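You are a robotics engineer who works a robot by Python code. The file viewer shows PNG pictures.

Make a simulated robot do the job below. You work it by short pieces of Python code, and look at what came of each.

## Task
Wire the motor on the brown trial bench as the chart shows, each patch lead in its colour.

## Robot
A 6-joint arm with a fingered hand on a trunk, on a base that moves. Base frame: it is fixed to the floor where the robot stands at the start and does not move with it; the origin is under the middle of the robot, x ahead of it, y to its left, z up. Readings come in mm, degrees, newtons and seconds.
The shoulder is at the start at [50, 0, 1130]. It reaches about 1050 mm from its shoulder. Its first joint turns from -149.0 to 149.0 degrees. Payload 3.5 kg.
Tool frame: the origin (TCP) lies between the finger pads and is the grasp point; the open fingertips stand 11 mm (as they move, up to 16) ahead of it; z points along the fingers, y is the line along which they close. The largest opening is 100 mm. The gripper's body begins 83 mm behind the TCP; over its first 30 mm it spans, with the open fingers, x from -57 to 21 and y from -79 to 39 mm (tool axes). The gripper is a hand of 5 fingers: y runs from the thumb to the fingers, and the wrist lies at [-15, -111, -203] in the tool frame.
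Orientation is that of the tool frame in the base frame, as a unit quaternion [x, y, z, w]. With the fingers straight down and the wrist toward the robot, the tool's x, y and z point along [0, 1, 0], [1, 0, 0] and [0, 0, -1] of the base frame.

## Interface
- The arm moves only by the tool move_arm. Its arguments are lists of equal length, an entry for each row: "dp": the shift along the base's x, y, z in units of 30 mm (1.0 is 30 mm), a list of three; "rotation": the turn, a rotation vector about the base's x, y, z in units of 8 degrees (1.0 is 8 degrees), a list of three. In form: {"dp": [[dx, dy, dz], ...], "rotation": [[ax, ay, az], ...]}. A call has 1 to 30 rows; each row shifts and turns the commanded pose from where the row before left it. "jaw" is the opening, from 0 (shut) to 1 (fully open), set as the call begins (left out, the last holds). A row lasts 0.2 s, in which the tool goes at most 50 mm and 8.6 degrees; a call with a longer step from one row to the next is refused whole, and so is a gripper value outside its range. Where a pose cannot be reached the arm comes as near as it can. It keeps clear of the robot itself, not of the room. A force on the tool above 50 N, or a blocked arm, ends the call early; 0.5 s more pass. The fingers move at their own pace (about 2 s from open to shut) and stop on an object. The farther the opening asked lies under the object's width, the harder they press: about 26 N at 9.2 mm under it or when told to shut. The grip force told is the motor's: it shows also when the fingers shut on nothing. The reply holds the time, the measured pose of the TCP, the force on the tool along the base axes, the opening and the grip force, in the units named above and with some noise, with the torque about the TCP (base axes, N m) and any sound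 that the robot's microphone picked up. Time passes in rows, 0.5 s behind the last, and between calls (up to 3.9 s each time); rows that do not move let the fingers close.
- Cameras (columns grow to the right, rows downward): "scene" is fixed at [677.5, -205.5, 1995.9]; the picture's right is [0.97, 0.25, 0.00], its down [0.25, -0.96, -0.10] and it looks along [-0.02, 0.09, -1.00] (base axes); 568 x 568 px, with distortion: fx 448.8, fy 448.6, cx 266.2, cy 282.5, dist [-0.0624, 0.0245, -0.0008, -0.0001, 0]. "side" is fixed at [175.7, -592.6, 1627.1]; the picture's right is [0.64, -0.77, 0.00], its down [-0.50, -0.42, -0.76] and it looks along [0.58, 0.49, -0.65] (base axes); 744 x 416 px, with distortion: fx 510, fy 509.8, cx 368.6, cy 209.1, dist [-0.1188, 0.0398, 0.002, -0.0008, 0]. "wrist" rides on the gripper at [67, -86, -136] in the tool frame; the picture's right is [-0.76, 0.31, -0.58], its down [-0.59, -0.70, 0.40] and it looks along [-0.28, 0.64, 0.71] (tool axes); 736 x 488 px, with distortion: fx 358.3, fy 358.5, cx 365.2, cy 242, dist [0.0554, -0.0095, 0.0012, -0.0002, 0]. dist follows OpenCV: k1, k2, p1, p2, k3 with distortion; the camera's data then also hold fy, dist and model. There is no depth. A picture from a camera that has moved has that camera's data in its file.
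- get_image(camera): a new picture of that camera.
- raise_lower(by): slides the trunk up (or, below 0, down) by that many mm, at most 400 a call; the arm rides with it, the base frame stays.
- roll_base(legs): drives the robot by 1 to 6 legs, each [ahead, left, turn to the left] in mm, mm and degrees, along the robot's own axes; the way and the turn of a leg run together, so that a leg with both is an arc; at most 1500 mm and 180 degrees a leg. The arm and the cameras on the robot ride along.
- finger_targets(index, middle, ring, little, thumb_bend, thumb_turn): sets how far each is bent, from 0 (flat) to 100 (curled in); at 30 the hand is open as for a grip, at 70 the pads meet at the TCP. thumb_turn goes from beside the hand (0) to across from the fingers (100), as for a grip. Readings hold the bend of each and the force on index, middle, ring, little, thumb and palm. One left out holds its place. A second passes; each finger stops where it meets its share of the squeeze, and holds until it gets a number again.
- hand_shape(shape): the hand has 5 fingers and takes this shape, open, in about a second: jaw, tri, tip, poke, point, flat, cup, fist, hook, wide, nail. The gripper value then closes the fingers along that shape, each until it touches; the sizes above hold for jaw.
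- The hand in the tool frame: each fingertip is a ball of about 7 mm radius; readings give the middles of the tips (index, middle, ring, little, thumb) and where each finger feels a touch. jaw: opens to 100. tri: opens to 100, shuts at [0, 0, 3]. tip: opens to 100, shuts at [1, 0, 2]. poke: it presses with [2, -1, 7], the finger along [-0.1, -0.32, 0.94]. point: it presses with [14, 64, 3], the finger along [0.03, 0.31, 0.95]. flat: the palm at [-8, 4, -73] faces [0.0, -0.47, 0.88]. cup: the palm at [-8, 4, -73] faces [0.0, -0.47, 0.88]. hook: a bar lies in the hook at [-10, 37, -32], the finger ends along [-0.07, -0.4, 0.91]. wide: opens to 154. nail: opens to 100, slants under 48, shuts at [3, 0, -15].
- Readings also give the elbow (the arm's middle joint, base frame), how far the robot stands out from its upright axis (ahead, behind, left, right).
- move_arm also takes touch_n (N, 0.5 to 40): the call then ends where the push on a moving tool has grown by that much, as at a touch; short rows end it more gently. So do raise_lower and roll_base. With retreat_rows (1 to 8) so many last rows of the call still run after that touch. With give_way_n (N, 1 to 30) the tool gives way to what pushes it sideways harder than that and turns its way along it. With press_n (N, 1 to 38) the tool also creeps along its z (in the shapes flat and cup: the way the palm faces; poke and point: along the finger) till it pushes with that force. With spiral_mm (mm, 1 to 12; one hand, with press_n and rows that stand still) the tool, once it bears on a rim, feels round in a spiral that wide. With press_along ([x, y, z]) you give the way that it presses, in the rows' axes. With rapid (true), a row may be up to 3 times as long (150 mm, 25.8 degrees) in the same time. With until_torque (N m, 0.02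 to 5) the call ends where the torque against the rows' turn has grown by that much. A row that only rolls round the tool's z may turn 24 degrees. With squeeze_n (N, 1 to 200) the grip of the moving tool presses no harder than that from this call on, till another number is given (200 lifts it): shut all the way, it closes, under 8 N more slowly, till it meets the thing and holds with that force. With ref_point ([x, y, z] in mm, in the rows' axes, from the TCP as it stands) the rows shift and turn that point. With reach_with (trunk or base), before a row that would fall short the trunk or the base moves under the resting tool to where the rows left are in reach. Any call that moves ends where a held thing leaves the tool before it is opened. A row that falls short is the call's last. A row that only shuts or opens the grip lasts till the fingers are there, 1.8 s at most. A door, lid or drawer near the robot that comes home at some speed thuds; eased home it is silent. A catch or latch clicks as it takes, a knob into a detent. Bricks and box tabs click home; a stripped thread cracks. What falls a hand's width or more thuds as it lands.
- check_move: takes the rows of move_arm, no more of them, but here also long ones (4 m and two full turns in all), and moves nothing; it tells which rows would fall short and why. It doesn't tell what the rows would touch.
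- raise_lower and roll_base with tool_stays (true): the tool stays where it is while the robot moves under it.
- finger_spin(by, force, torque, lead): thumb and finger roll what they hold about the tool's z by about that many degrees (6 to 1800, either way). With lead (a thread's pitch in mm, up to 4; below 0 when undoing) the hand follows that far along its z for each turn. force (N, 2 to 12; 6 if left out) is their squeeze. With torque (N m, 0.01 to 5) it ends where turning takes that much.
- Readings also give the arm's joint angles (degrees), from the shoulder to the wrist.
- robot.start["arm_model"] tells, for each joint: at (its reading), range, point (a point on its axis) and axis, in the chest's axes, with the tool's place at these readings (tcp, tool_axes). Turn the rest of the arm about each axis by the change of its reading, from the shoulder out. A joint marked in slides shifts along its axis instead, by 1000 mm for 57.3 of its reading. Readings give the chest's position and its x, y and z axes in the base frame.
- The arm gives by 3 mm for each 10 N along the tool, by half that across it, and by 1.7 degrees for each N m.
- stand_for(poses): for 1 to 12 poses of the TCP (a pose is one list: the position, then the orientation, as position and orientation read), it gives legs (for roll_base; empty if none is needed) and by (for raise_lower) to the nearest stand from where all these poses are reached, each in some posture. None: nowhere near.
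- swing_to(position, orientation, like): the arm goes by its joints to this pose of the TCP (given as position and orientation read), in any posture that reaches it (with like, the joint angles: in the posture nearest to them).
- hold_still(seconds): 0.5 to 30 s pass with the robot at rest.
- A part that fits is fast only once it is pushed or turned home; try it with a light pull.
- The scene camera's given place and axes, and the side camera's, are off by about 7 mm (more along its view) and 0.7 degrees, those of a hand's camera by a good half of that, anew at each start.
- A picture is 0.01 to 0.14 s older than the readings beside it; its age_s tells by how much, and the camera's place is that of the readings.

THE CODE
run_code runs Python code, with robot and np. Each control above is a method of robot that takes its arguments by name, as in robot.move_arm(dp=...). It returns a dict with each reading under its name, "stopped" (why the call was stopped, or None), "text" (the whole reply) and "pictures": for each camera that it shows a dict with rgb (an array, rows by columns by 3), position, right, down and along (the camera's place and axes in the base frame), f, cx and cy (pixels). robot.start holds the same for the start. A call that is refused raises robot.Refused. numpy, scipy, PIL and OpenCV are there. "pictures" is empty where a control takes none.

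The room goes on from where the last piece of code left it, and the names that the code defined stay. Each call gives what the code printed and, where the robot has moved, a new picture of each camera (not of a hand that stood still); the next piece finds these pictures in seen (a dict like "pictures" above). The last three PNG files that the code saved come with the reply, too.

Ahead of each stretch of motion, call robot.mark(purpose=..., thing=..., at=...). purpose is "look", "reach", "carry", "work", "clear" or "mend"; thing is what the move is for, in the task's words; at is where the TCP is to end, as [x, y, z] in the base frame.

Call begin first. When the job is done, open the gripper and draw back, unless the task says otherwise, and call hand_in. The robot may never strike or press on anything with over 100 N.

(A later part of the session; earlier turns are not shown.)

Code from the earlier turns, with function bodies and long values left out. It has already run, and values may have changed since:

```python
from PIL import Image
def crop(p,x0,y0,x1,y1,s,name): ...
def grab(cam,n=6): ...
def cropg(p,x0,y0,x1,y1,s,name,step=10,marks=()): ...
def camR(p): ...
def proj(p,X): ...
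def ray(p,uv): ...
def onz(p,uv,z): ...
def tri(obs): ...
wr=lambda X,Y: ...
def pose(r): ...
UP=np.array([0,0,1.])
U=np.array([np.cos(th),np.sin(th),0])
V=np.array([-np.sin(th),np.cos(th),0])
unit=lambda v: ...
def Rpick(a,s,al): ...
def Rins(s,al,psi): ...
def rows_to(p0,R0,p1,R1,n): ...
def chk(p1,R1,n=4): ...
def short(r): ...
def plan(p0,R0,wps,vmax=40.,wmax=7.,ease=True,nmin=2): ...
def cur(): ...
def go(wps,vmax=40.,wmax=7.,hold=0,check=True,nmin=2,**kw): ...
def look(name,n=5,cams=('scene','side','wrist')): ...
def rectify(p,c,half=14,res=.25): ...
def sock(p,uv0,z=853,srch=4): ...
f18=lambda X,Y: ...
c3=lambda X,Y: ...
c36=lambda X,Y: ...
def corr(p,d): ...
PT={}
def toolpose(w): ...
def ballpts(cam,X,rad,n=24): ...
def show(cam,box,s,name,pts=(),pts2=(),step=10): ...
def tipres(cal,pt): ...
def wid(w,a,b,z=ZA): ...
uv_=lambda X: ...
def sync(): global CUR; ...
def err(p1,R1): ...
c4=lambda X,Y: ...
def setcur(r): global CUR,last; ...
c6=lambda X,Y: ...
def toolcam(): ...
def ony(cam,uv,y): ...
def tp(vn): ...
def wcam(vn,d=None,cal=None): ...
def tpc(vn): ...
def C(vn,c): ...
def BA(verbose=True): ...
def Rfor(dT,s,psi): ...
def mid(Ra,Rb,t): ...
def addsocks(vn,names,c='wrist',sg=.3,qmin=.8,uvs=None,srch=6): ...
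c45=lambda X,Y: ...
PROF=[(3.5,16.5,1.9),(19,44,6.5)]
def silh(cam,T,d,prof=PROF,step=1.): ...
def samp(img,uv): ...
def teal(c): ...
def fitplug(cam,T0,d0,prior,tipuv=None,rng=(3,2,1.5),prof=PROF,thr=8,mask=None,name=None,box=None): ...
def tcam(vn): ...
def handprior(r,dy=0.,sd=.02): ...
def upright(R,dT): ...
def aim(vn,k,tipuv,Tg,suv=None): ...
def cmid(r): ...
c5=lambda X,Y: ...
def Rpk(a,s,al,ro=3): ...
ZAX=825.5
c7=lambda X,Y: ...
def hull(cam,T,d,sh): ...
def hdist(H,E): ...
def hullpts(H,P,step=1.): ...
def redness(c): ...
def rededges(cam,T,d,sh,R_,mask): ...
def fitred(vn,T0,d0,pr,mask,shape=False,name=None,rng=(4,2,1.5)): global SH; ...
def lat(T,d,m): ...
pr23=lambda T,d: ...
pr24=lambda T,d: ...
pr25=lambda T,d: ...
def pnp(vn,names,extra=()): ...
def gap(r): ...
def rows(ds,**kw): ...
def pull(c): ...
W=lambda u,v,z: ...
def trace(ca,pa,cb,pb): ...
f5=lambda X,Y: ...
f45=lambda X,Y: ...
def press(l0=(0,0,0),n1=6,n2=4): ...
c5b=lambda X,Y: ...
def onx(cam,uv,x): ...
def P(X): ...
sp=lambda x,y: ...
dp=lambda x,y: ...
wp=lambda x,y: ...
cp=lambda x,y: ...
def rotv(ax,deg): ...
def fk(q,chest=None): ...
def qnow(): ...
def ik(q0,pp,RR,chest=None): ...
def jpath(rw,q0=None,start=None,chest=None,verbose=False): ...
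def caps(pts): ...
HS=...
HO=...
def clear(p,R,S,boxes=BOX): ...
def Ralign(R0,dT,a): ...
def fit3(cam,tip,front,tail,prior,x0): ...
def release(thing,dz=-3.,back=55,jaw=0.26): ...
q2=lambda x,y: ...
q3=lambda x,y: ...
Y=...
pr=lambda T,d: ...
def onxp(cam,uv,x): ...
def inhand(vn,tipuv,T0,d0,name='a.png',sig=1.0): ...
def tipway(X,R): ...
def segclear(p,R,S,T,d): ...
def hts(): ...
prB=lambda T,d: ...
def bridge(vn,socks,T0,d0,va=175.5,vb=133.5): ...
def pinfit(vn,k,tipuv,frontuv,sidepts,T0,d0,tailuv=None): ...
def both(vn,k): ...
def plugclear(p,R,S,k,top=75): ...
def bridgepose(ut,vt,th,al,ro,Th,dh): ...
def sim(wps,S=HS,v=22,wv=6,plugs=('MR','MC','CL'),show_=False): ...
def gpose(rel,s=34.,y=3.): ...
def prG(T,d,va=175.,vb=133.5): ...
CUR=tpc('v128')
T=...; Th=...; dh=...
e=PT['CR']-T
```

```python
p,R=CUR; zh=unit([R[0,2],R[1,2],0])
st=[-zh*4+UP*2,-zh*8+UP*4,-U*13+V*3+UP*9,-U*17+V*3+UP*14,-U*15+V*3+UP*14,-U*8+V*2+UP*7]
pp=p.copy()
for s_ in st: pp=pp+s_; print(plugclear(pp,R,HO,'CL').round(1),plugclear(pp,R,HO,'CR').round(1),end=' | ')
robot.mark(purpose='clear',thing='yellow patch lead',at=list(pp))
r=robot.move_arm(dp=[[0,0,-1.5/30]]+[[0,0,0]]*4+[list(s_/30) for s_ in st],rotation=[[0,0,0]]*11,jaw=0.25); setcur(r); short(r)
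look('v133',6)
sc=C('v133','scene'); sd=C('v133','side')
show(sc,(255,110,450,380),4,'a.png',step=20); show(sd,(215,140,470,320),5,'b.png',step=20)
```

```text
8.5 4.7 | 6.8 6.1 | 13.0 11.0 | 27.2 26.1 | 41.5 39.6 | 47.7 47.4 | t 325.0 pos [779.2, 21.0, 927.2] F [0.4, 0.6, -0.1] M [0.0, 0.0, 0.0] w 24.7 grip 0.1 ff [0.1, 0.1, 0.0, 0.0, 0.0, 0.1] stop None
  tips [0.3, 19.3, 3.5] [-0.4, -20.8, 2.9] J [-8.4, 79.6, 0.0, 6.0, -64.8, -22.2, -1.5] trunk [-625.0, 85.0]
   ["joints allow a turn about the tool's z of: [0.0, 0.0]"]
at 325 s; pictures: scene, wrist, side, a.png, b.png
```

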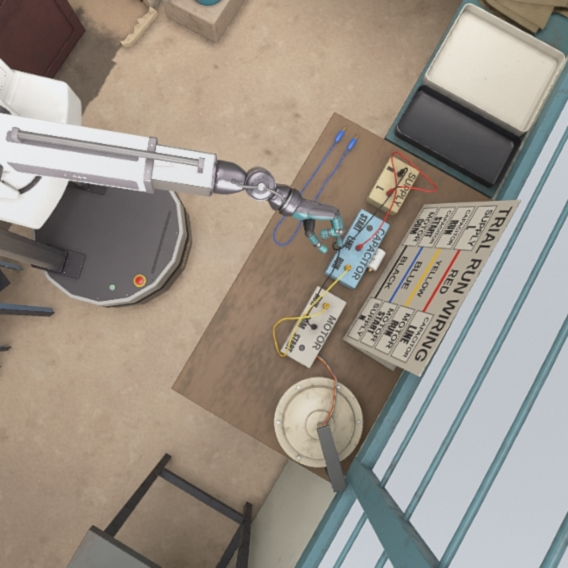

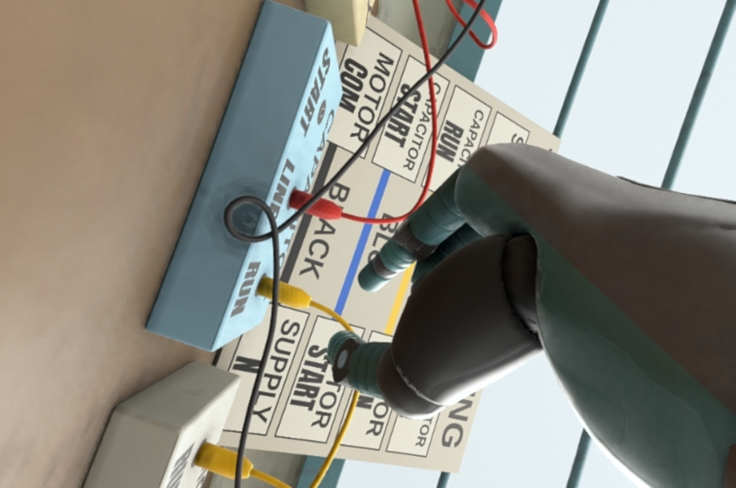

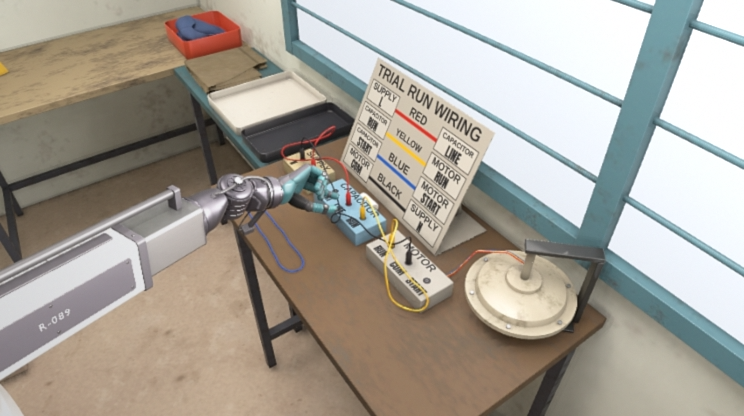

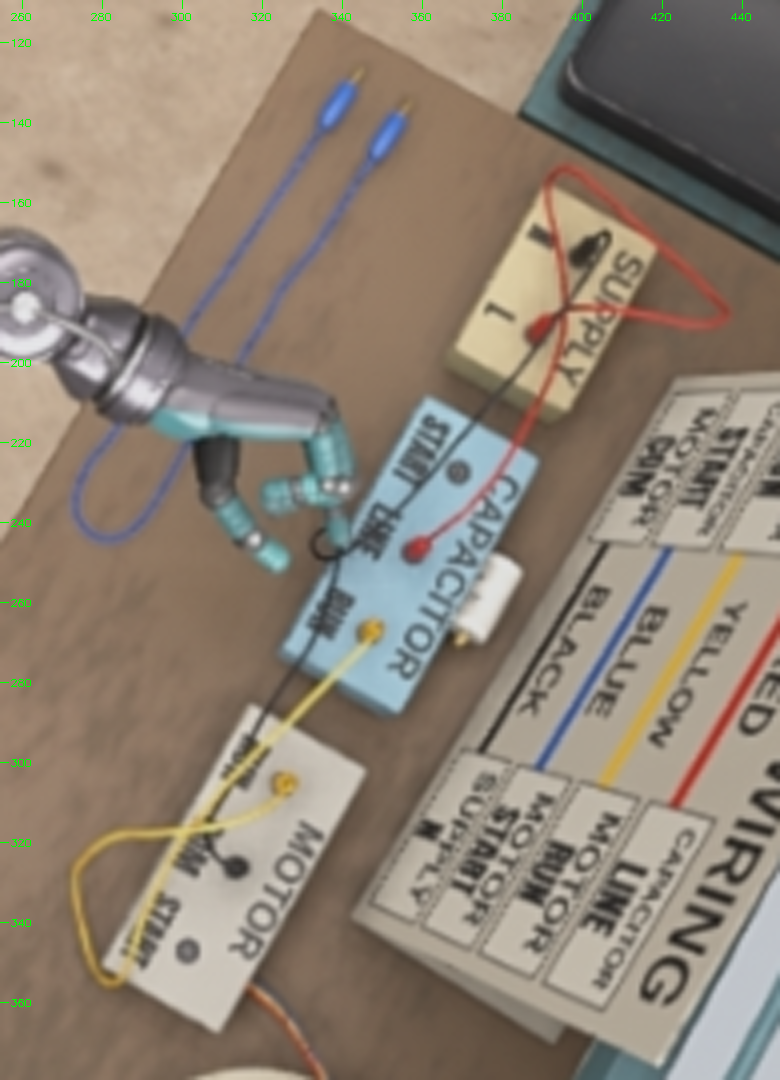

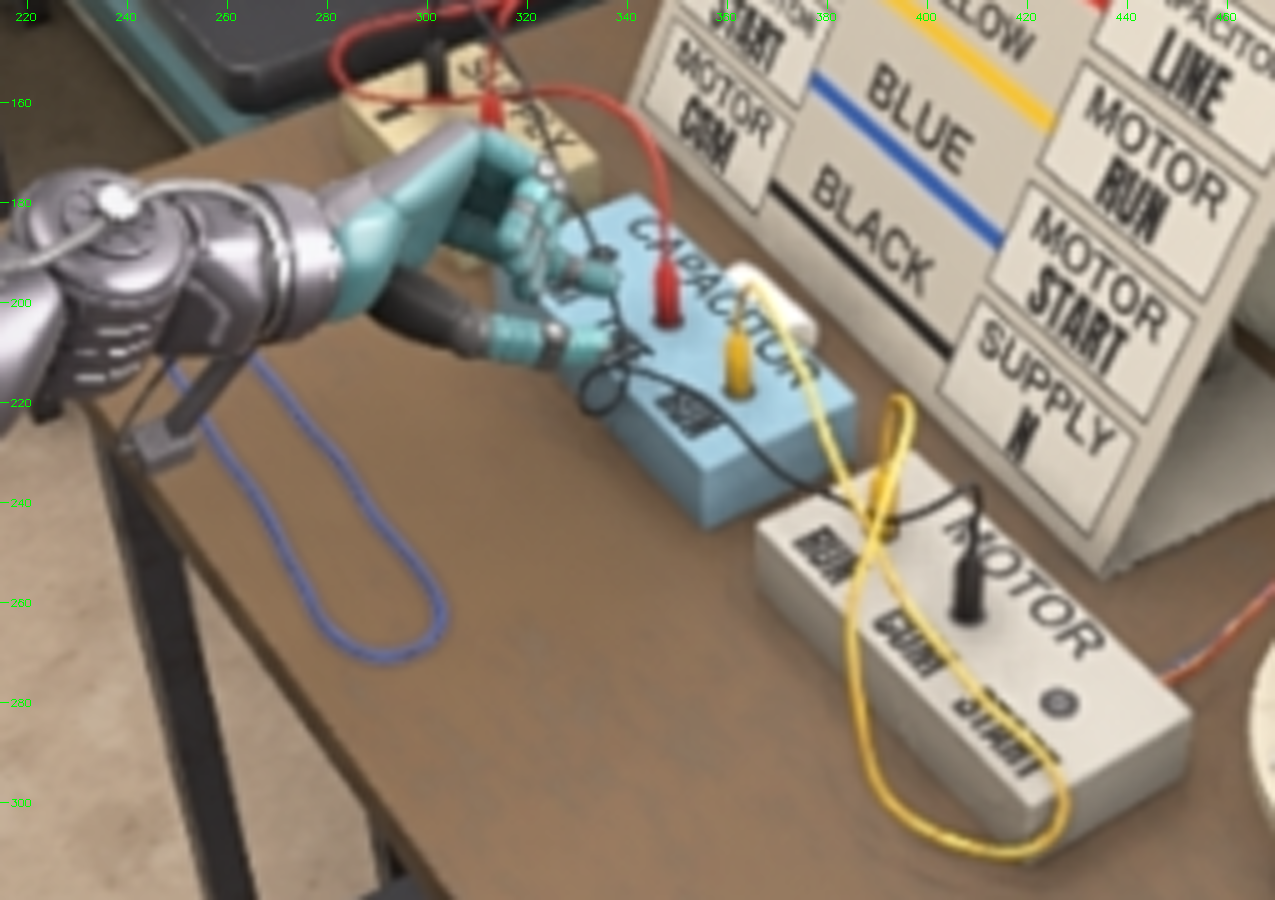

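```python
Tb2,db2=Y['b2']; db2=unit(db2); Tb1,db1=Y['b1']; db1=unit(db1)
print(proj(sc,Tb2),proj(sc,Tb1),P(Tb2),P(Tb1))
AL=39; dT=np.array([np.cos(np.radians(AL)),0,np.sin(np.radians(AL))]); nT=np.array([-dT[2],0,dT[0]])
FP=np.array([0.5,2.0,3.])+3*nT; TT=FP+34*dT
Rg=Rpk(db2,1,AL,2.5); pg=Tb2-Rg@TT; ph=pg+[0,0,24]
print('vs b1',segclear(pg,Rg,HO,Tb1,db1).min())
p0,R0=CUR
wps=[(W(700,360,935),mid(R0,Rg,.45)),(pg+[0,0,55]-V*12,mid(R0,Rg,.95)),(ph,Rg)]
sim(wps,HO,32,7,('CL','CR','SL'))
robot.mark(purpose='reach',thing='blue patch lead',at=list(ph))
r=go(wps,32,7)
look('v134',5)
w=C('v134','wrist'); a,_=silh(w,Tb2,db2,PROF); a2,_=silh(w,Tb1,db1,PROF)
show(w,(230,230,450,420),5,'a.png',np.r_[a,a2])
```

```text
[357.19 134.39] [344.88 126.73] [662.1 549.8 825.5] [622.8 552.  825.5]
vs b1 0.5850926433417865
rows 18 min|J6| 22.2 max step [1.3 2.2 0.3 7.3 3.1 3.5] slide 6.0 10.9 end [-18.  79.  11.  15. -31.  36.]
min supply,cap,motor,bench, ('CL', 'CR', 'SL') [ 62.   61.3 105.4  23.3  46.   55.9  89.5]
t 329.2 pos [774.1, 319.5, 852.7] F [0.1, 0.0, -0.2] M [0.03, 0.0, 0.02] w 24.7 grip 0.0 ff [0.0, 0.0, 0.1, 0.0, 0.0, 0.0] stop None
  tips [0.3, 19.3, 3.5] [-0.4, -20.8, 2.9] J [-17.5, 79.2, 0.0, 10.9, 16.1, -30.6, 34.9] trunk [-625.0, 85.0]
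   ["joints allow a turn about the tool's z of: [100.0, -10.0]"]
at 329 s; pictures: scene, wrist, side, a.png
```

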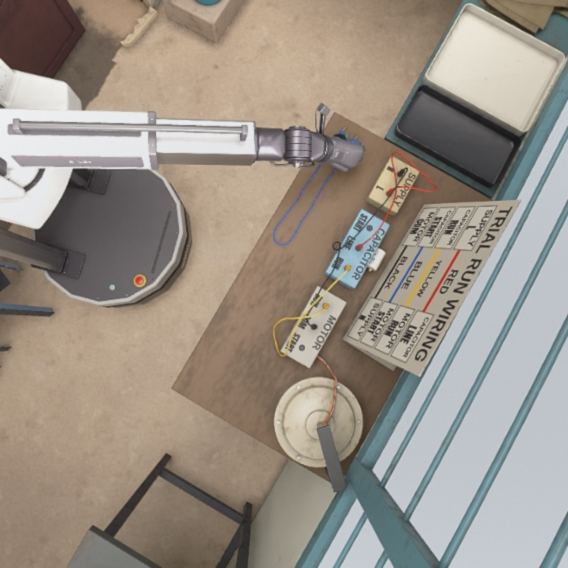

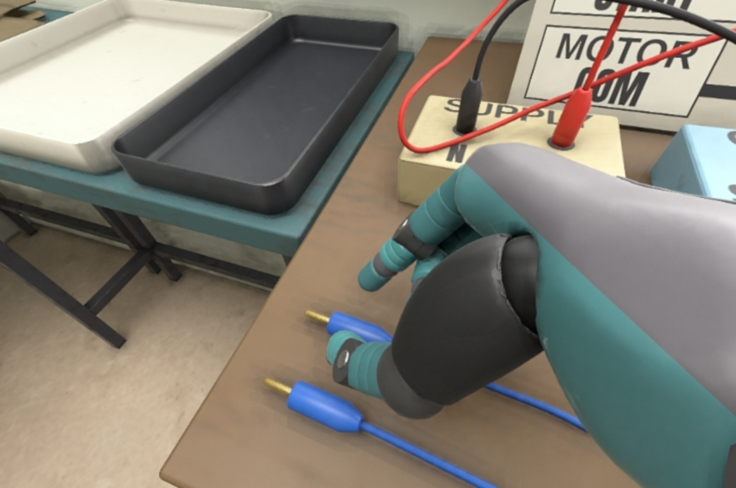

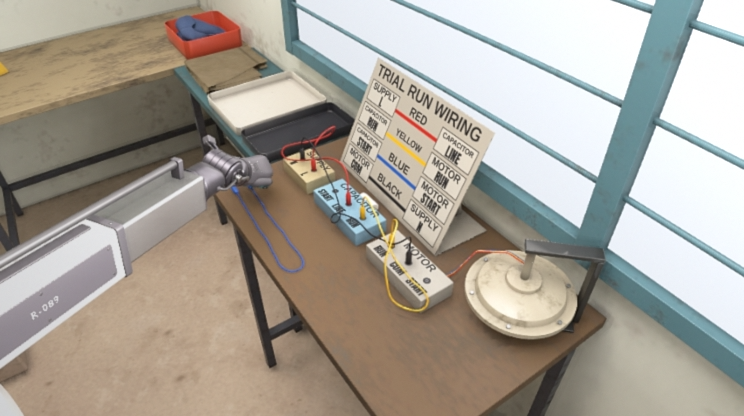

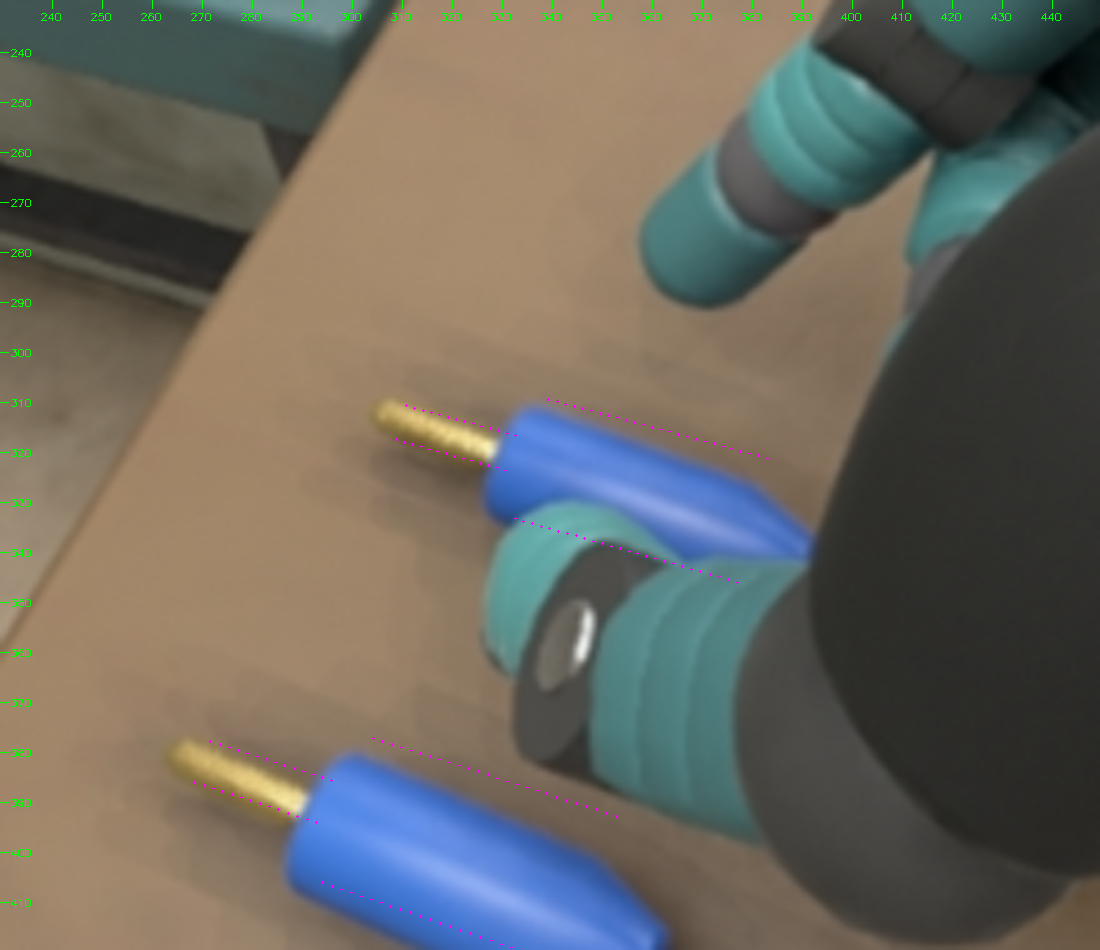

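```python
t0=onz(w,np.array([304.,311.3]),ZAX); t1=onz(w,np.array([391,345.]),ZAX)
Tb2,db2=fitplug(w,t0,unit(t0-t1),pr,tipuv=np.array([304.,311.3]),rng=(3,2,1.5),name='a.png')
t0=onz(w,np.array([263.,379.7]),ZAX); t1=onz(w,np.array([359,424.]),ZAX)
Tb1,db1=fitplug(w,t0,unit(t0-t1),pr,tipuv=np.array([263.,379.7]),rng=(3,2,1.5),name='b.png')
print(P(Tb2),P(db2*100),P(Tb1),P(db1*100))
for yy in (2,0.5):
    FP=np.array([0.5,yy,3.])+3*nT; TT=FP+34*dT
    Rg=Rpk(db2,1,AL,2.5); pg=Tb2-Rg@TT; c_=segclear(pg,Rg,HO,Tb1,db1); print(yy,c_.min(),HO[c_.argmin()])
```

```text
fit tip [784.73 354.31 825.5 ] dir [0.31 0.95 0.  ] n 33 dr [-0.07  0.01]
fit tip [747.04 367.06 825.5 ] dir [0.32 0.95 0.  ] n 60 dr [-0.42 -0.12]
[662.5 550.  825.5] [ 5.1 99.9  0. ] [622.7 552.3 825.5] [ 5.3 99.9  0.1]
2 1.173562106010177 [  0.5  -24.    -1.12   8.38]
0.5 2.4890643923367026 [  0.5  -24.    -1.12   8.38]
at 329 s; pictures: a.png, b.png
```

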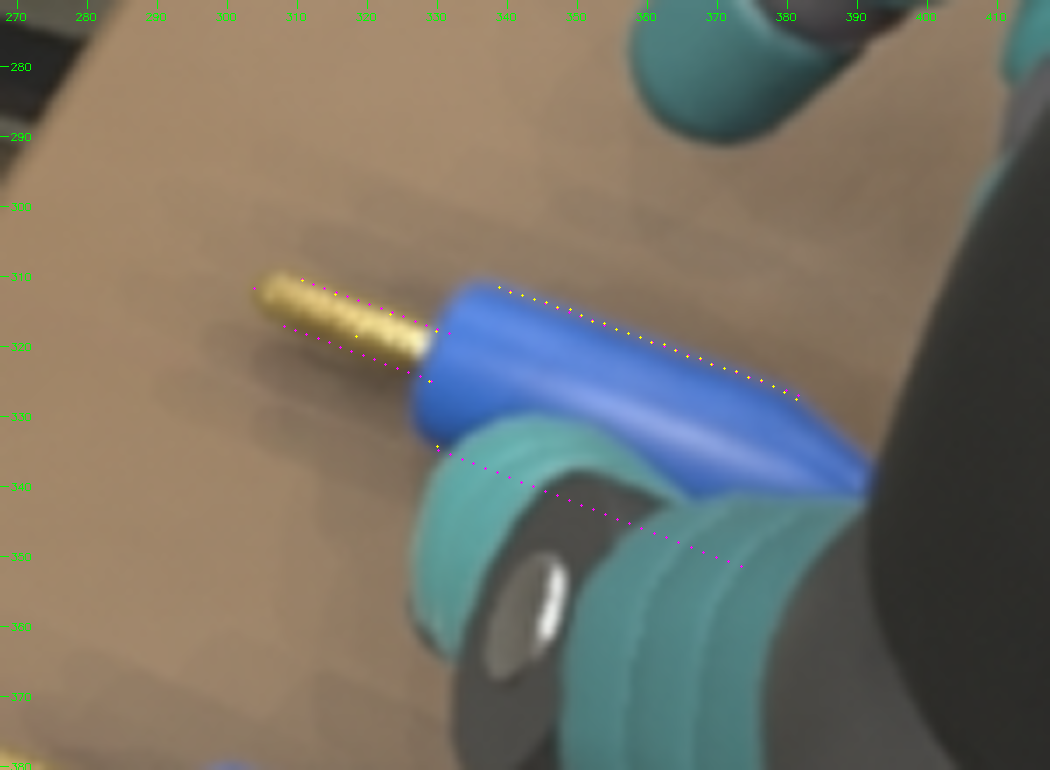

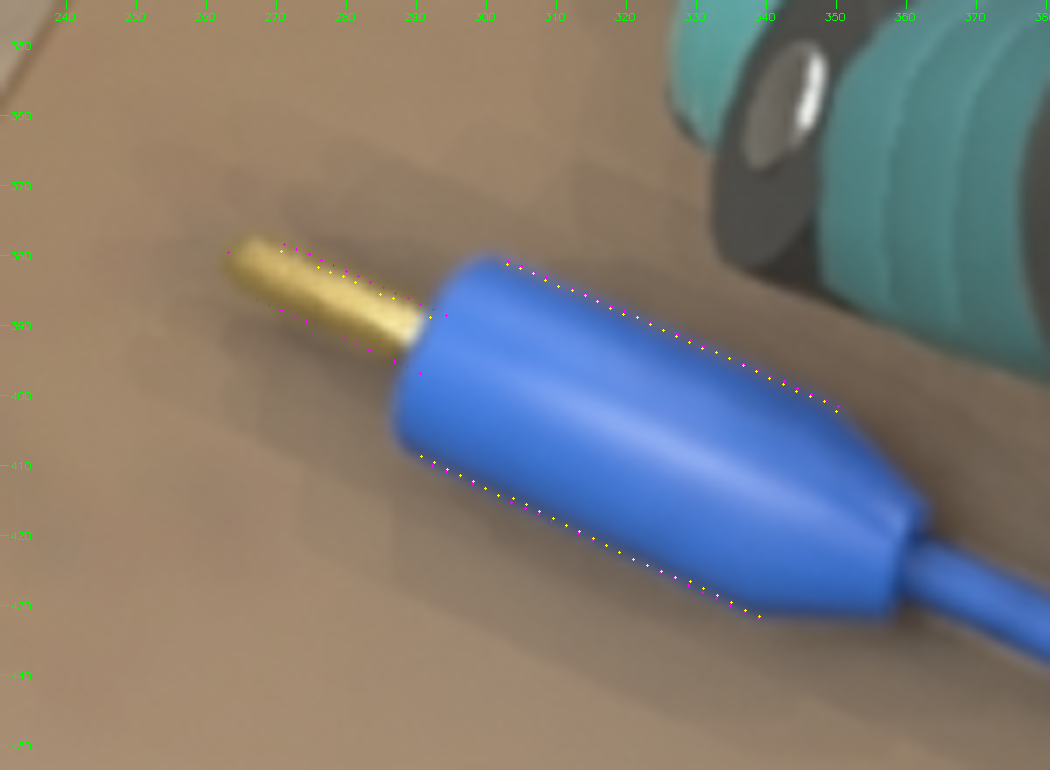

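```python
FP=np.array([0.5,1.,3.])+3*nT; TT=FP+34*dT
Rg=Rpk(db2,1,AL,2.5); pg=Tb2-Rg@TT; CUR=tpc('v134'); print(pg,CUR[0])
robot.mark(purpose='reach',thing='blue patch lead',at=list(pg))
r=go([(pg+[0,0,13],Rg),(pg+[0,0,-1.],Rg)],vmax=4,touch_n=2.5); hts()
p,R=CUR; print('plug in tool',R.T@(Tb2-34*db2-p))
look('v135',3,('wrist',))
if abs(CUR[0][2]-pg[2])<2.5:
    r=rows([[0,0,0]]*2,jaw=0,squeeze_n=3); hts()
    r=robot.move_arm(dp=[[0,0,0]]*5,rotation=[[0,0,0]]*5,press_n=8,press_along=[0,0,-1]); setcur(r); short(r); hts()
look('v136',4)
Image.fromarray(np.concatenate([show(tcam(v),(285,255,415,350),6,None) for v in ('v135','v136')],0)).save('a.png')
```

```text
[772.59 320.12 830.56] [773.77 318.83 853.23]
t 331.3 pos [773.5, 319.3, 831.8] F [1.0, 0.4, 0.7] M [-0.03, 0.02, -0.01] w 24.8 grip 0.1 ff [1.0, 0.1, 0.0, 0.0, 0.0, 0.0] stop stopped in row 7: the force on the tool changed by as much as was asked; the commanded pose now lies on the row's line, as far along as the tool got
  tips [0.3, 19.3, 3.5] [-0.4, -20.8, 2.9] J [-19.0, 77.6, 0.0, 10.9, 6.1, -28.2, 47.7] trunk [-625.0, 85.0]
   ['touch: [[-6.1, 23.2, 10.2], -, -, -, -]', "joints allow a turn about the tool's z of: [100.0, -10.0]", "stopped in row 7: the force on the tool changed by as much as was asked; the commanded pose now lies on the row's line, as far along as the tool got"]
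y.z -2.6 tip heights 828.3 830.1 [np.float64(818.9), None, None, None, None]
plug in tool [-2.15  0.03  6.26]
t 333.2 pos [773.0, 319.3, 831.6] F [-0.3, 0.1, -0.2] M [0.0, 0.01, 0.02] w 16.2 grip 3.2 ff [2.2, 0.0, 0.0, 0.0, 2.4, 0.0] stop None
  tips [1.3, 14.6, 2.7] [-0.1, -9.5, 2.2] J [-19.0, 77.6, 0.0, 10.9, 6.1, -28.2, 47.7] trunk [-625.0, 85.0]
   ['mean force: [-0.08, 0.16, 0.56]', 'touch: [[-0.8, 10.3, 3.9], -, -, -, [-1.6, -3.1, 3.6]]', "joints allow a turn about the tool's z of: [100.0, -10.0]"]
y.z -2.7 tip heights 829.6 830.2 [np.float64(827.5), None, None, None, np.float64(827.9)]
t 334.4 pos [773.5, 319.7, 831.3] F [0.2, 0.9, 8.2] M [0.05, -0.08, 0.01] w 16.3 grip 3.0 ff [6.4, 0.1, 0.0, 0.0, 5.1, 0.0] stop None
  tips [1.3, 14.6, 2.7] [0.7, -9.0, 3.3] J [-18.9, 77.4, 0.0, 10.8, 6.4, -27.8, 47.4] trunk [-625.0, 85.0]
   ['mean force: [0.14, 0.12, 6.13]', 'touch: [[-2.4, 13.6, 6.7], -, -, -, [-1.9, -6.4, 7.3]]', "joints allow a turn about the tool's z of: [100.0, -10.0]"]
y.z -2.5 tip heights 829.3 829.5 [np.float64(823.9), None, None, None, np.float64(824.6)]
at 334 s; pictures: scene, wrist, side, a.png
```

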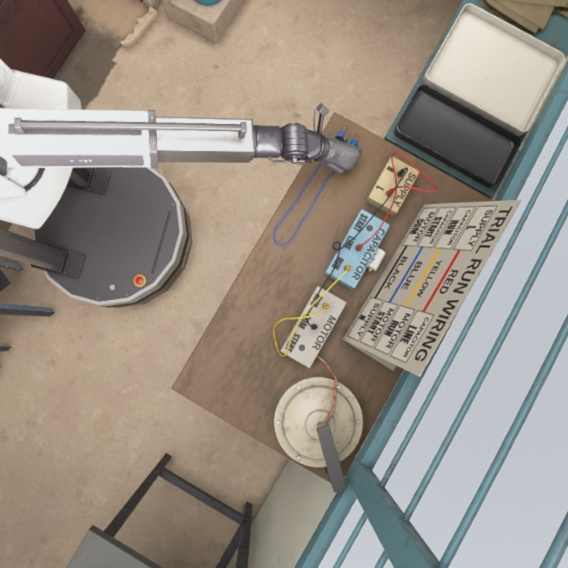

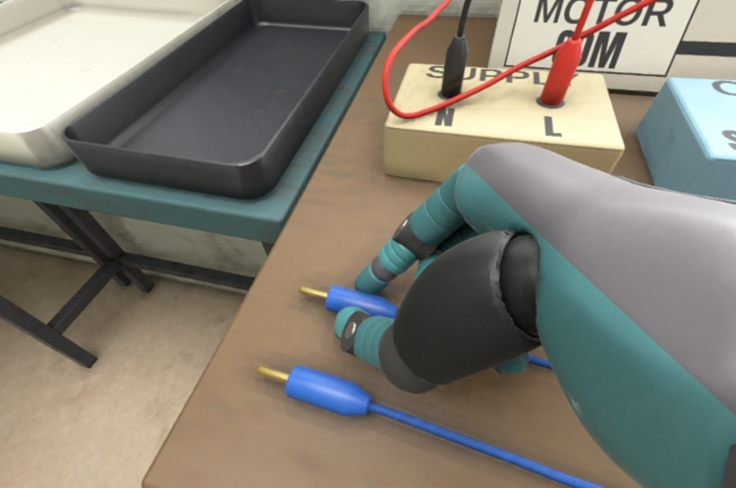

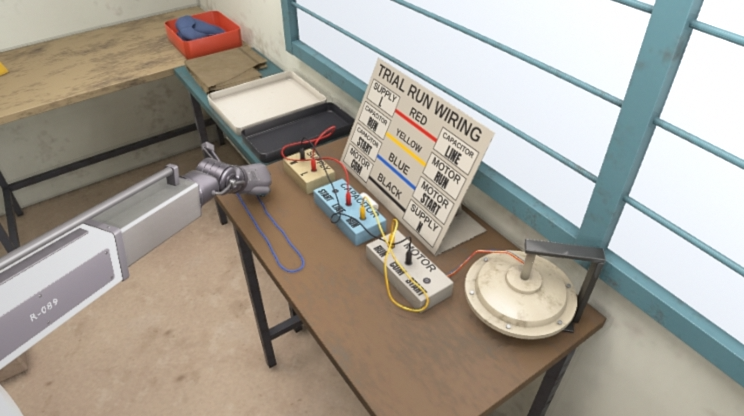

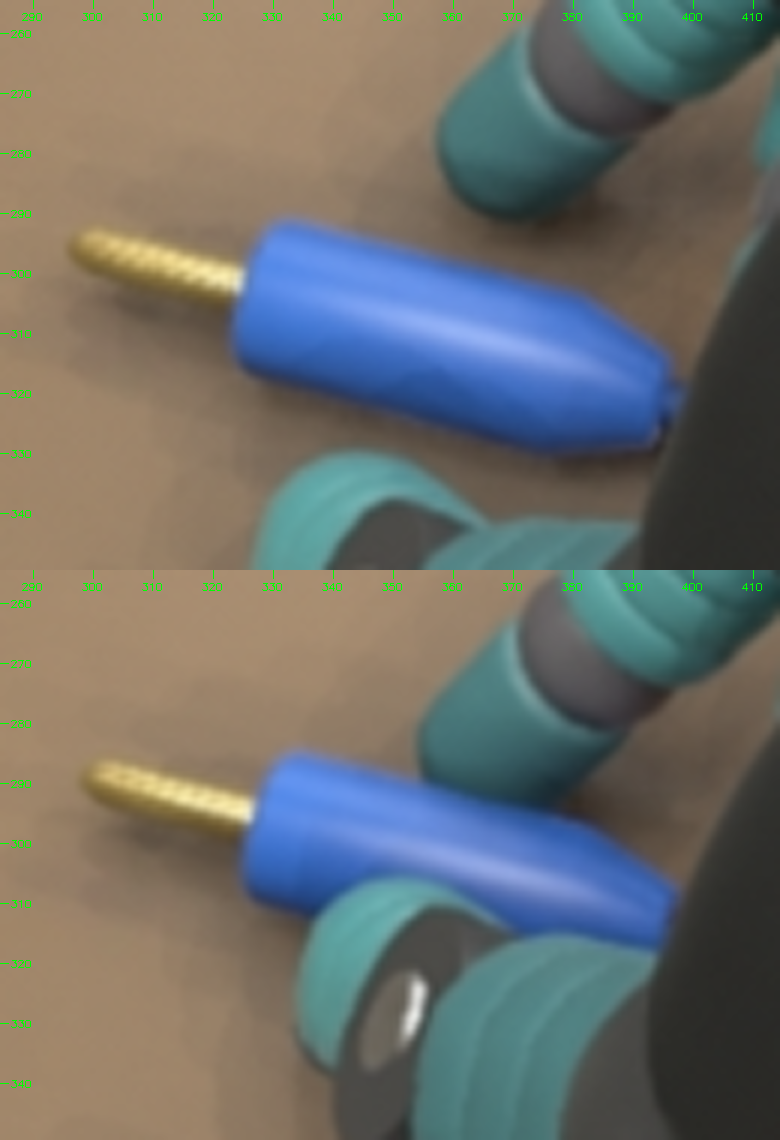

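```python
w=C('v136','wrist'); p,R=tpc('v136')
t0=onz(w,np.array([298.3,288.7]),ZAX)
Tb,db=fitplug(w,t0,db2,pr,tipuv=np.array([298.3,288.7]),rng=(3,2,1.5))
Th=R.T@(Tb-p); dh=R.T@db; print(Th,dh)
CUR=(p,R); p0,R0=CUR
pb,Rb=bridgepose(789,408.5,8,39,-6,Th,dh)
wps=[(p0+[0,0,8]-V*2,R0),tipway(W(698,465,848),mid(R0,Rb,.45)),tipway(W(738,420,874),mid(R0,Rb,.9)),tipway(W(775,409.5,871),Rb),(pb+[0,0,5],Rb)]
sim(wps,HS,24,5,('CL','SL'),True)
print(clear(pb-[0,0,5],Rb,HO)[:2])
```

```text
fit tip [787.91 352.89 825.5 ] dir [0.32 0.95 0.  ] n 31 dr [-0.23 -0.1 ]
[24.73  3.59 27.2 ] [0.78 0.   0.63]
rows 10 min|J6| 27.3 max step [2.1 1.  1.1 1.3 0.7 3. ] slide 9.0 11.7 end [ -7.  81.  12.   9. -27.  34.]
tip [666.4 546.1 834.7] tail [663.4 493.2 834.8] [ 64. 106. 300.  12. 193. 110.]
tip [672.3 529.3 840. ] tail [668.8 476.4 840.6] [ 59.  96. 284.  18. 179. 100.]
tip [681.7 504.1 842.7] tail [677.7 451.2 843.7] [ 51.  80. 258.  21. 156.  87.]
tip [692.3 477.7 845.4] tail [687.8 424.9 846.9] [ 42.  63. 232.  24. 134.  79.]
tip [702.6 456.6 851.5] tail [697.5 403.9 853.6] [ 35.  45. 211.  30. 119.  77.]
tip [716.6 438.2 864. ] tail [710.7 385.7 866.8] [ 38.  34. 194.  43. 100.  78.]
tip [733.2 423.3 873.5] tail [726.5 370.8 876.9] [ 32.  34. 180.  53.  81.  74.]
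tip [753.4 413.7 873.3] tail [746.3 361.3 877. ] [ 24.  22. 169.  53.  60.  64.]
tip [777.8 409.2 870.4] tail [770.4 356.8 874.4] [ 20.  15. 162.  50.  38.  53.]
tip [789.  408.5 866.1] tail [781.6 356.2 870.1] [ 18.  11. 160.  45.  28.  49.]
min supply,cap,motor,bench, ('CL', 'SL') [ 17.7  10.7 160.2  11.9  28.   49. ]
[14.59  3.4 ]
at 334 s; pictures: none, as the robot has not moved
```

```python
wps[0]=(wps[0][0]+[0,0,2],R0); wps[-1]=(pb+[0,0,7],Rb)   # the 8 N press has the aim about 2 mm below the measured pose
robot.mark(purpose='carry',thing='blue patch lead',at=list(pb+[0,0,5]))
r=go(wps,24,5,squeeze_n=9); hts()
look('v137',5)
w=C('v137','wrist'); a,_=silh(tcam('v137'),Th,dh,PROF)
show(w,(250,220,450,390),5,'a.png',a,[proj(w,W(u,v,859.5)) for u in range(767,853,3) for v in (363,400.5)])
```

```text
t 336.8 pos [852.0, 153.4, 871.8] F [0.5, -0.6, -0.1] M [0.02, 0.04, -0.02] w 6.8 grip 4.1 ff [3.5, 0.0, 0.0, 0.0, 3.8, 0.0] stop None
  tips [1.8, 13.6, 3.6] [-0.4, -8.5, 2.7] J [-6.4, 80.7, 0.0, 11.9, 9.1, -27.6, 33.4] trunk [-625.0, 85.0]
   ['touch: [[0.2, 9.1, 4.9], -, -, -, [-0.8, -3.0, 3.7]]', "joints allow a turn about the tool's z of: [90.0, 0.0]"]
y.z 5.7 tip heights 871.5 868.8 [np.float64(869.1), None, None, None, np.float64(868.3)]
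at 337 s; pictures: scene, wrist, side, a.png
```

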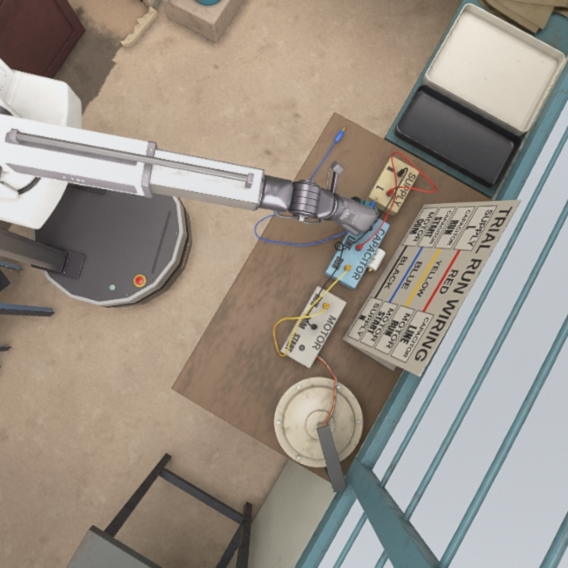

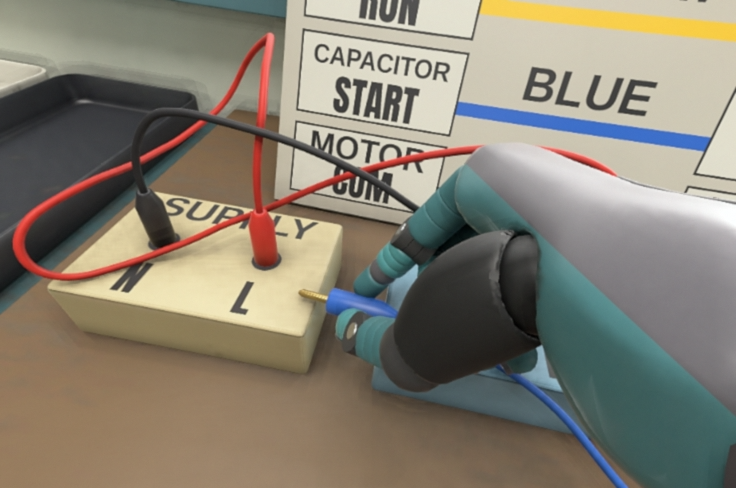

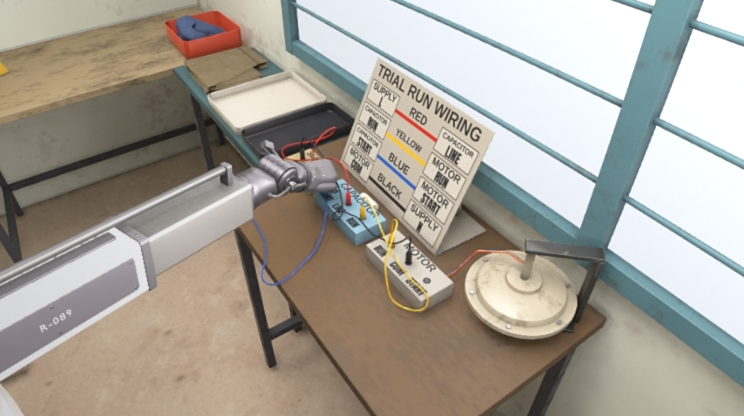

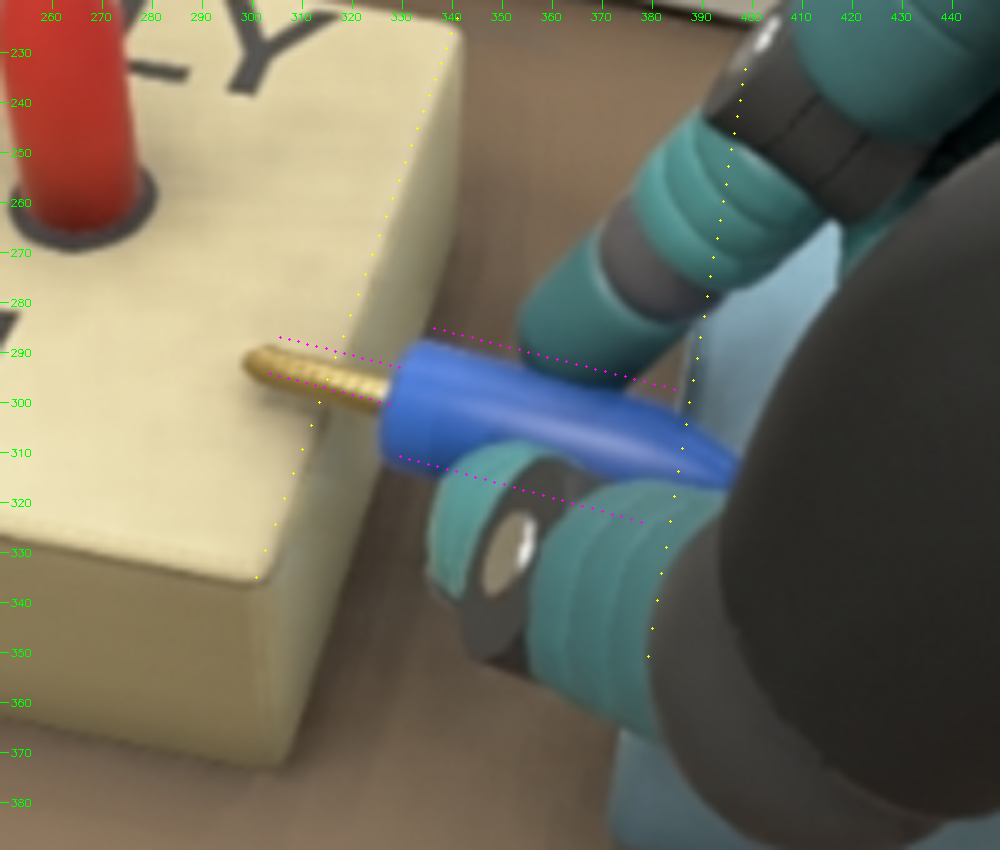

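```python
robot.mark(purpose='carry',thing='blue patch lead',at=list(CUR[0]-[0,0,3]))
r=rows([[0,0,-1.6]]*4,touch_n=1.5); hts()
look('v138',3,('wrist',))
n_=CUR[1]@unit(np.cross(dh,[0,1,0]))
robot.mark(purpose='reach',thing='blue patch lead',at=list(CUR[0]+n_*4))
r=rows([[0,0,0]]*2+[n_*2]*2,jaw=0.22,squeeze_n=20); hts()
look('v139',4)
Image.fromarray(np.concatenate([show(tcam(v),(285,255,415,350),6,None) for v in ('v138','v139')],0)).save('a.png')
```

```text
t 337.9 pos [851.7, 155.1, 870.9] F [0.2, 1.4, 1.6] M [-0.03, 0.03, 0.01] w 6.2 grip 5.0 ff [4.8, 0.0, 0.0, 0.0, 5.0, 0.0] stop stopped in row 3: the force on the tool changed by as much as was asked; the commanded pose now lies on the row's line, as far along as the tool got
  tips [1.8, 13.6, 3.6] [-0.4, -8.5, 2.7] J [-6.4, 80.6, 0.0, 11.8, 8.9, -27.3, 33.6] trunk [-625.0, 85.0]
   ['touch: [[-0.7, 8.8, 3.5], -, -, -, [-0.9, -3.3, 4.4]]', "joints allow a turn about the tool's z of: [90.0, 0.0]", "stopped in row 3: the force on the tool changed by as much as was asked; the commanded pose now lies on the row's line, as far along as the tool got"]
y.z 5.8 tip heights 870.6 867.8 [np.float64(868.7), None, None, None, np.float64(866.7)]
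t 339.7 pos [851.9, 153.5, 866.7] F [0.7, 0.6, 0.6] M [-0.01, 0.01, -0.03] w 25.0 grip 0.1 ff [0.1, 0.0, 0.0, 0.0, 0.0, 0.0] stop None
  tips [0.2, 18.8, 4.6] [0.3, -19.7, 3.8] J [-6.4, 80.2, 0.0, 11.9, 9.1, -27.0, 33.4] trunk [-625.0, 85.0]
   ["joints allow a turn about the tool's z of: [90.0, 0.0]"]
y.z 5.8 tip heights 865.0 861.9 []
at 340 s; pictures: scene, wrist, side, a.png
```

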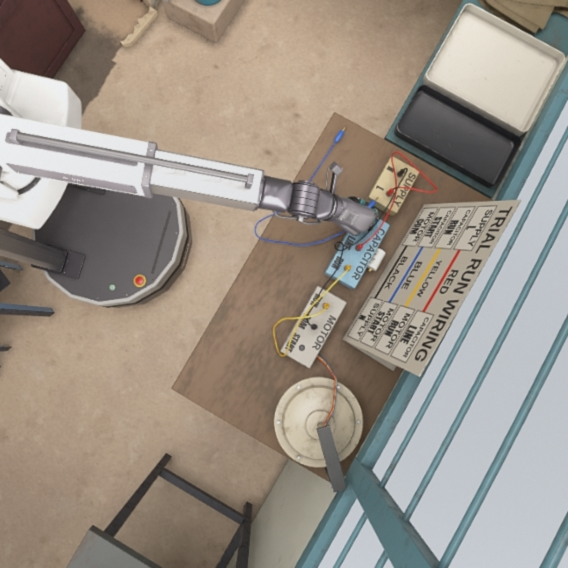

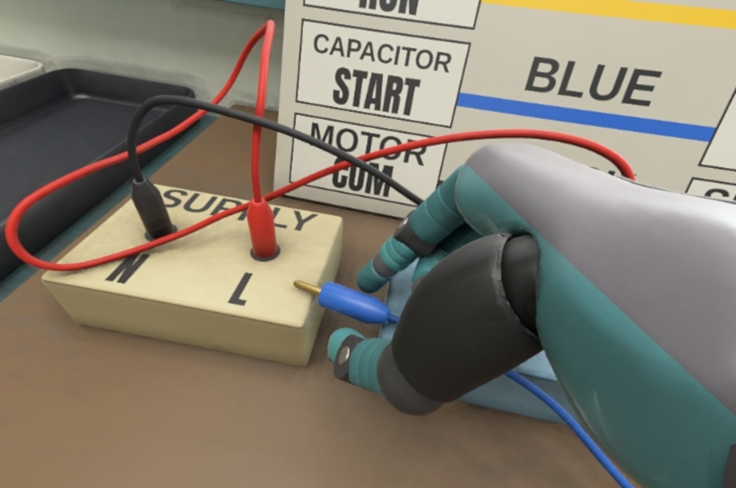

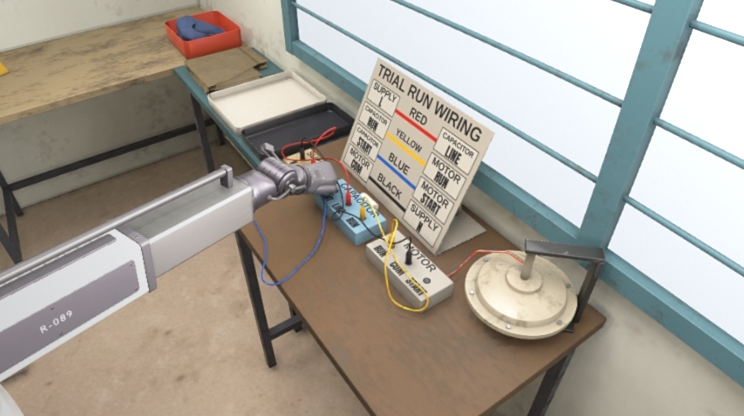

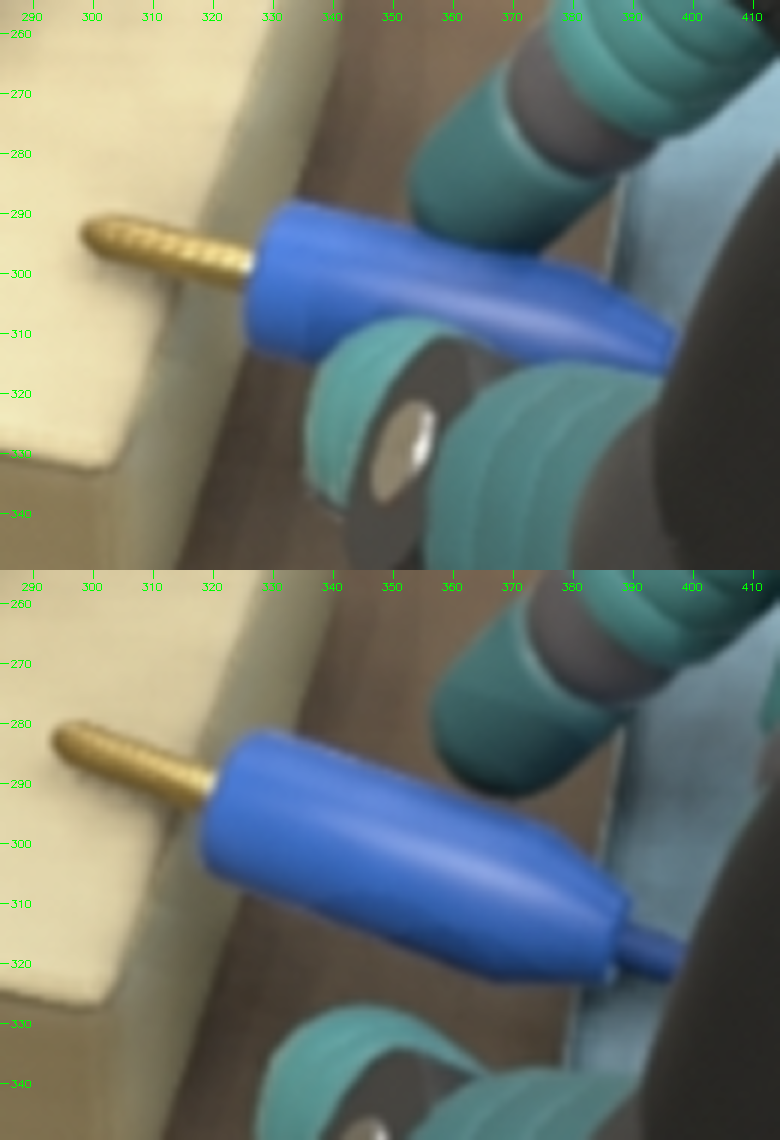

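```python
def bfit(vn,tip,front,tail,va=400.5,vb=363.5,name='a.png'):
    w=C(vn,'wrist'); p,R=tpc(vn); pg_=lambda T,d:prG(T,d,va,vb)
    t0=onz(w,np.array(tip),861.3); t1=onz(w,np.array(tail),863.)
    Tb,db=fit3(w,np.array(tip),np.array(front),np.array(tail),pg_,np.r_[t0,unit(t0-t1)])
    Tb,db=fitplug(w,Tb,db,pg_,tipuv=np.array(tip),rng=(1.5,1.2),name=name)
    T_=R.T@(Tb-p); d_=R.T@db; n_=unit(np.cross(d_,[0,1,0])); s_=(T_-[0.5,0,3])@d_
    print('tip',P(Tb),P(db*100),T_,d_,'rel',(T_-[0.5,0,3])@n_,'s',s_,'y',(T_-s_*d_)[1]); return Tb,db,T_,d_
Tb,db,T_,d_=bfit('v139',(293.,282.),(321.5,292.3),(385.5,316.))
w=C('v139','wrist')
for uv in ((301.5,326.5),(312,298),(330,258)): print('supply edge',P(onz(w,np.array(uv,float),859.5)))
for uv in ((383,330),(388,285)): print('cap edge',P(onz(w,np.array(uv,float),859.5)))
p,R=tpc('v139'); CUR=(p,R); Rn=Ralign(R,unit([d_[0],0.02,d_[2]]),db); dG=Rn.T@db; nG=unit(np.cross(dG,[0,1,0]))
pg=Tb-Rn@(np.array([0.5,2.6,3.])-0.3*nG+35*dG); print(pg-p,clear(pg,Rn,HO)[:2],plugclear(pg,Rn,HO,'CL'))
```

```text
res [-1.2 -0.8  0.6  0.2  1.2  0.6 -0.  -0.5  0.5]
fit tip [872.8  187.24 860.79] dir [ 0.48  0.87 -0.06] n 67 dr [ 0.17 -0.02]
tip [791.7 412.3 860.8] [23.2 97.1 -6.1] [28.7   5.6  27.91] [0.78 0.1  0.62] rel 1.7515270009444062 s 37.95534176246674 y 1.8862819826600754
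supply edge [768.1 400.4 859.5]
supply edge [785.  400.4 859.5]
supply edge [814.1 398.5 859.5]
cap edge [774.6 363.  859.5]
cap edge [802.3 364.1 859.5]
[ 0.76  2.73 -2.31] [9.71 5.11] 34.907392992143585
at 340 s; pictures: a.png
```

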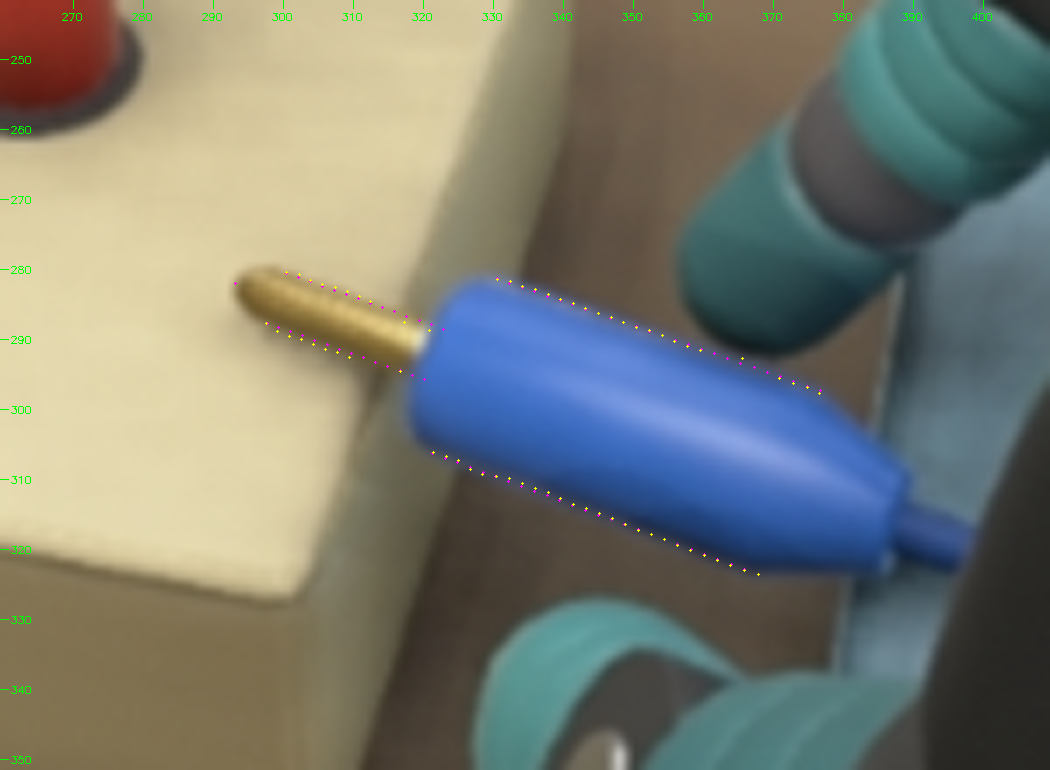

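```python
robot.mark(purpose='reach',thing='blue patch lead',at=list(pg))
r=go([(pg,Rn)],3,2.5)
look('v140',4)
w=C('v140','wrist'); p,R=tpc('v140')
Tb,db=fitplug(w,Tb,db,lambda T,d:prG(T,d,400.5,363.5),rng=(3,2,1.2),name='a.png')
T_=R.T@(Tb-p); d_=R.T@db; n_=unit(np.cross(d_,[0,1,0])); s_=(T_-[0.5,0,3])@d_
print('tip',P(Tb),P(db*100),T_,d_,'rel',(T_-[0.5,0,3])@n_,'s',s_,'y',(T_-s_*d_)[1])
```

```text
t 340.6 pos [852.5, 157.2, 864.6] F [0.6, 0.1, -0.5] M [-0.03, 0.05, -0.01] w 25.0 grip 0.1 ff [0.1, 0.1, 0.1, 0.1, 0.0, 0.0] stop None
  tips [0.2, 18.8, 4.6] [0.3, -19.7, 3.8] J [-7.9, 79.8, 0.0, 11.7, -2.0, -25.5, 47.1] trunk [-625.0, 85.0]
   ["joints allow a turn about the tool's z of: [90.0, 0.0]"]
fit tip [872.77 186.76 860.78] dir [ 0.49  0.87 -0.07] n 64 dr [ 0.12 -0.02]
tip [791.8 411.8 860.8] [23.8 96.9 -6.5] [26.79  3.3  25.27] [0.78 0.02 0.63] rel 0.8383994872796762 s 34.50686771620192 y 2.6254903904320934
at 341 s; pictures: scene, wrist, side, a.png
```

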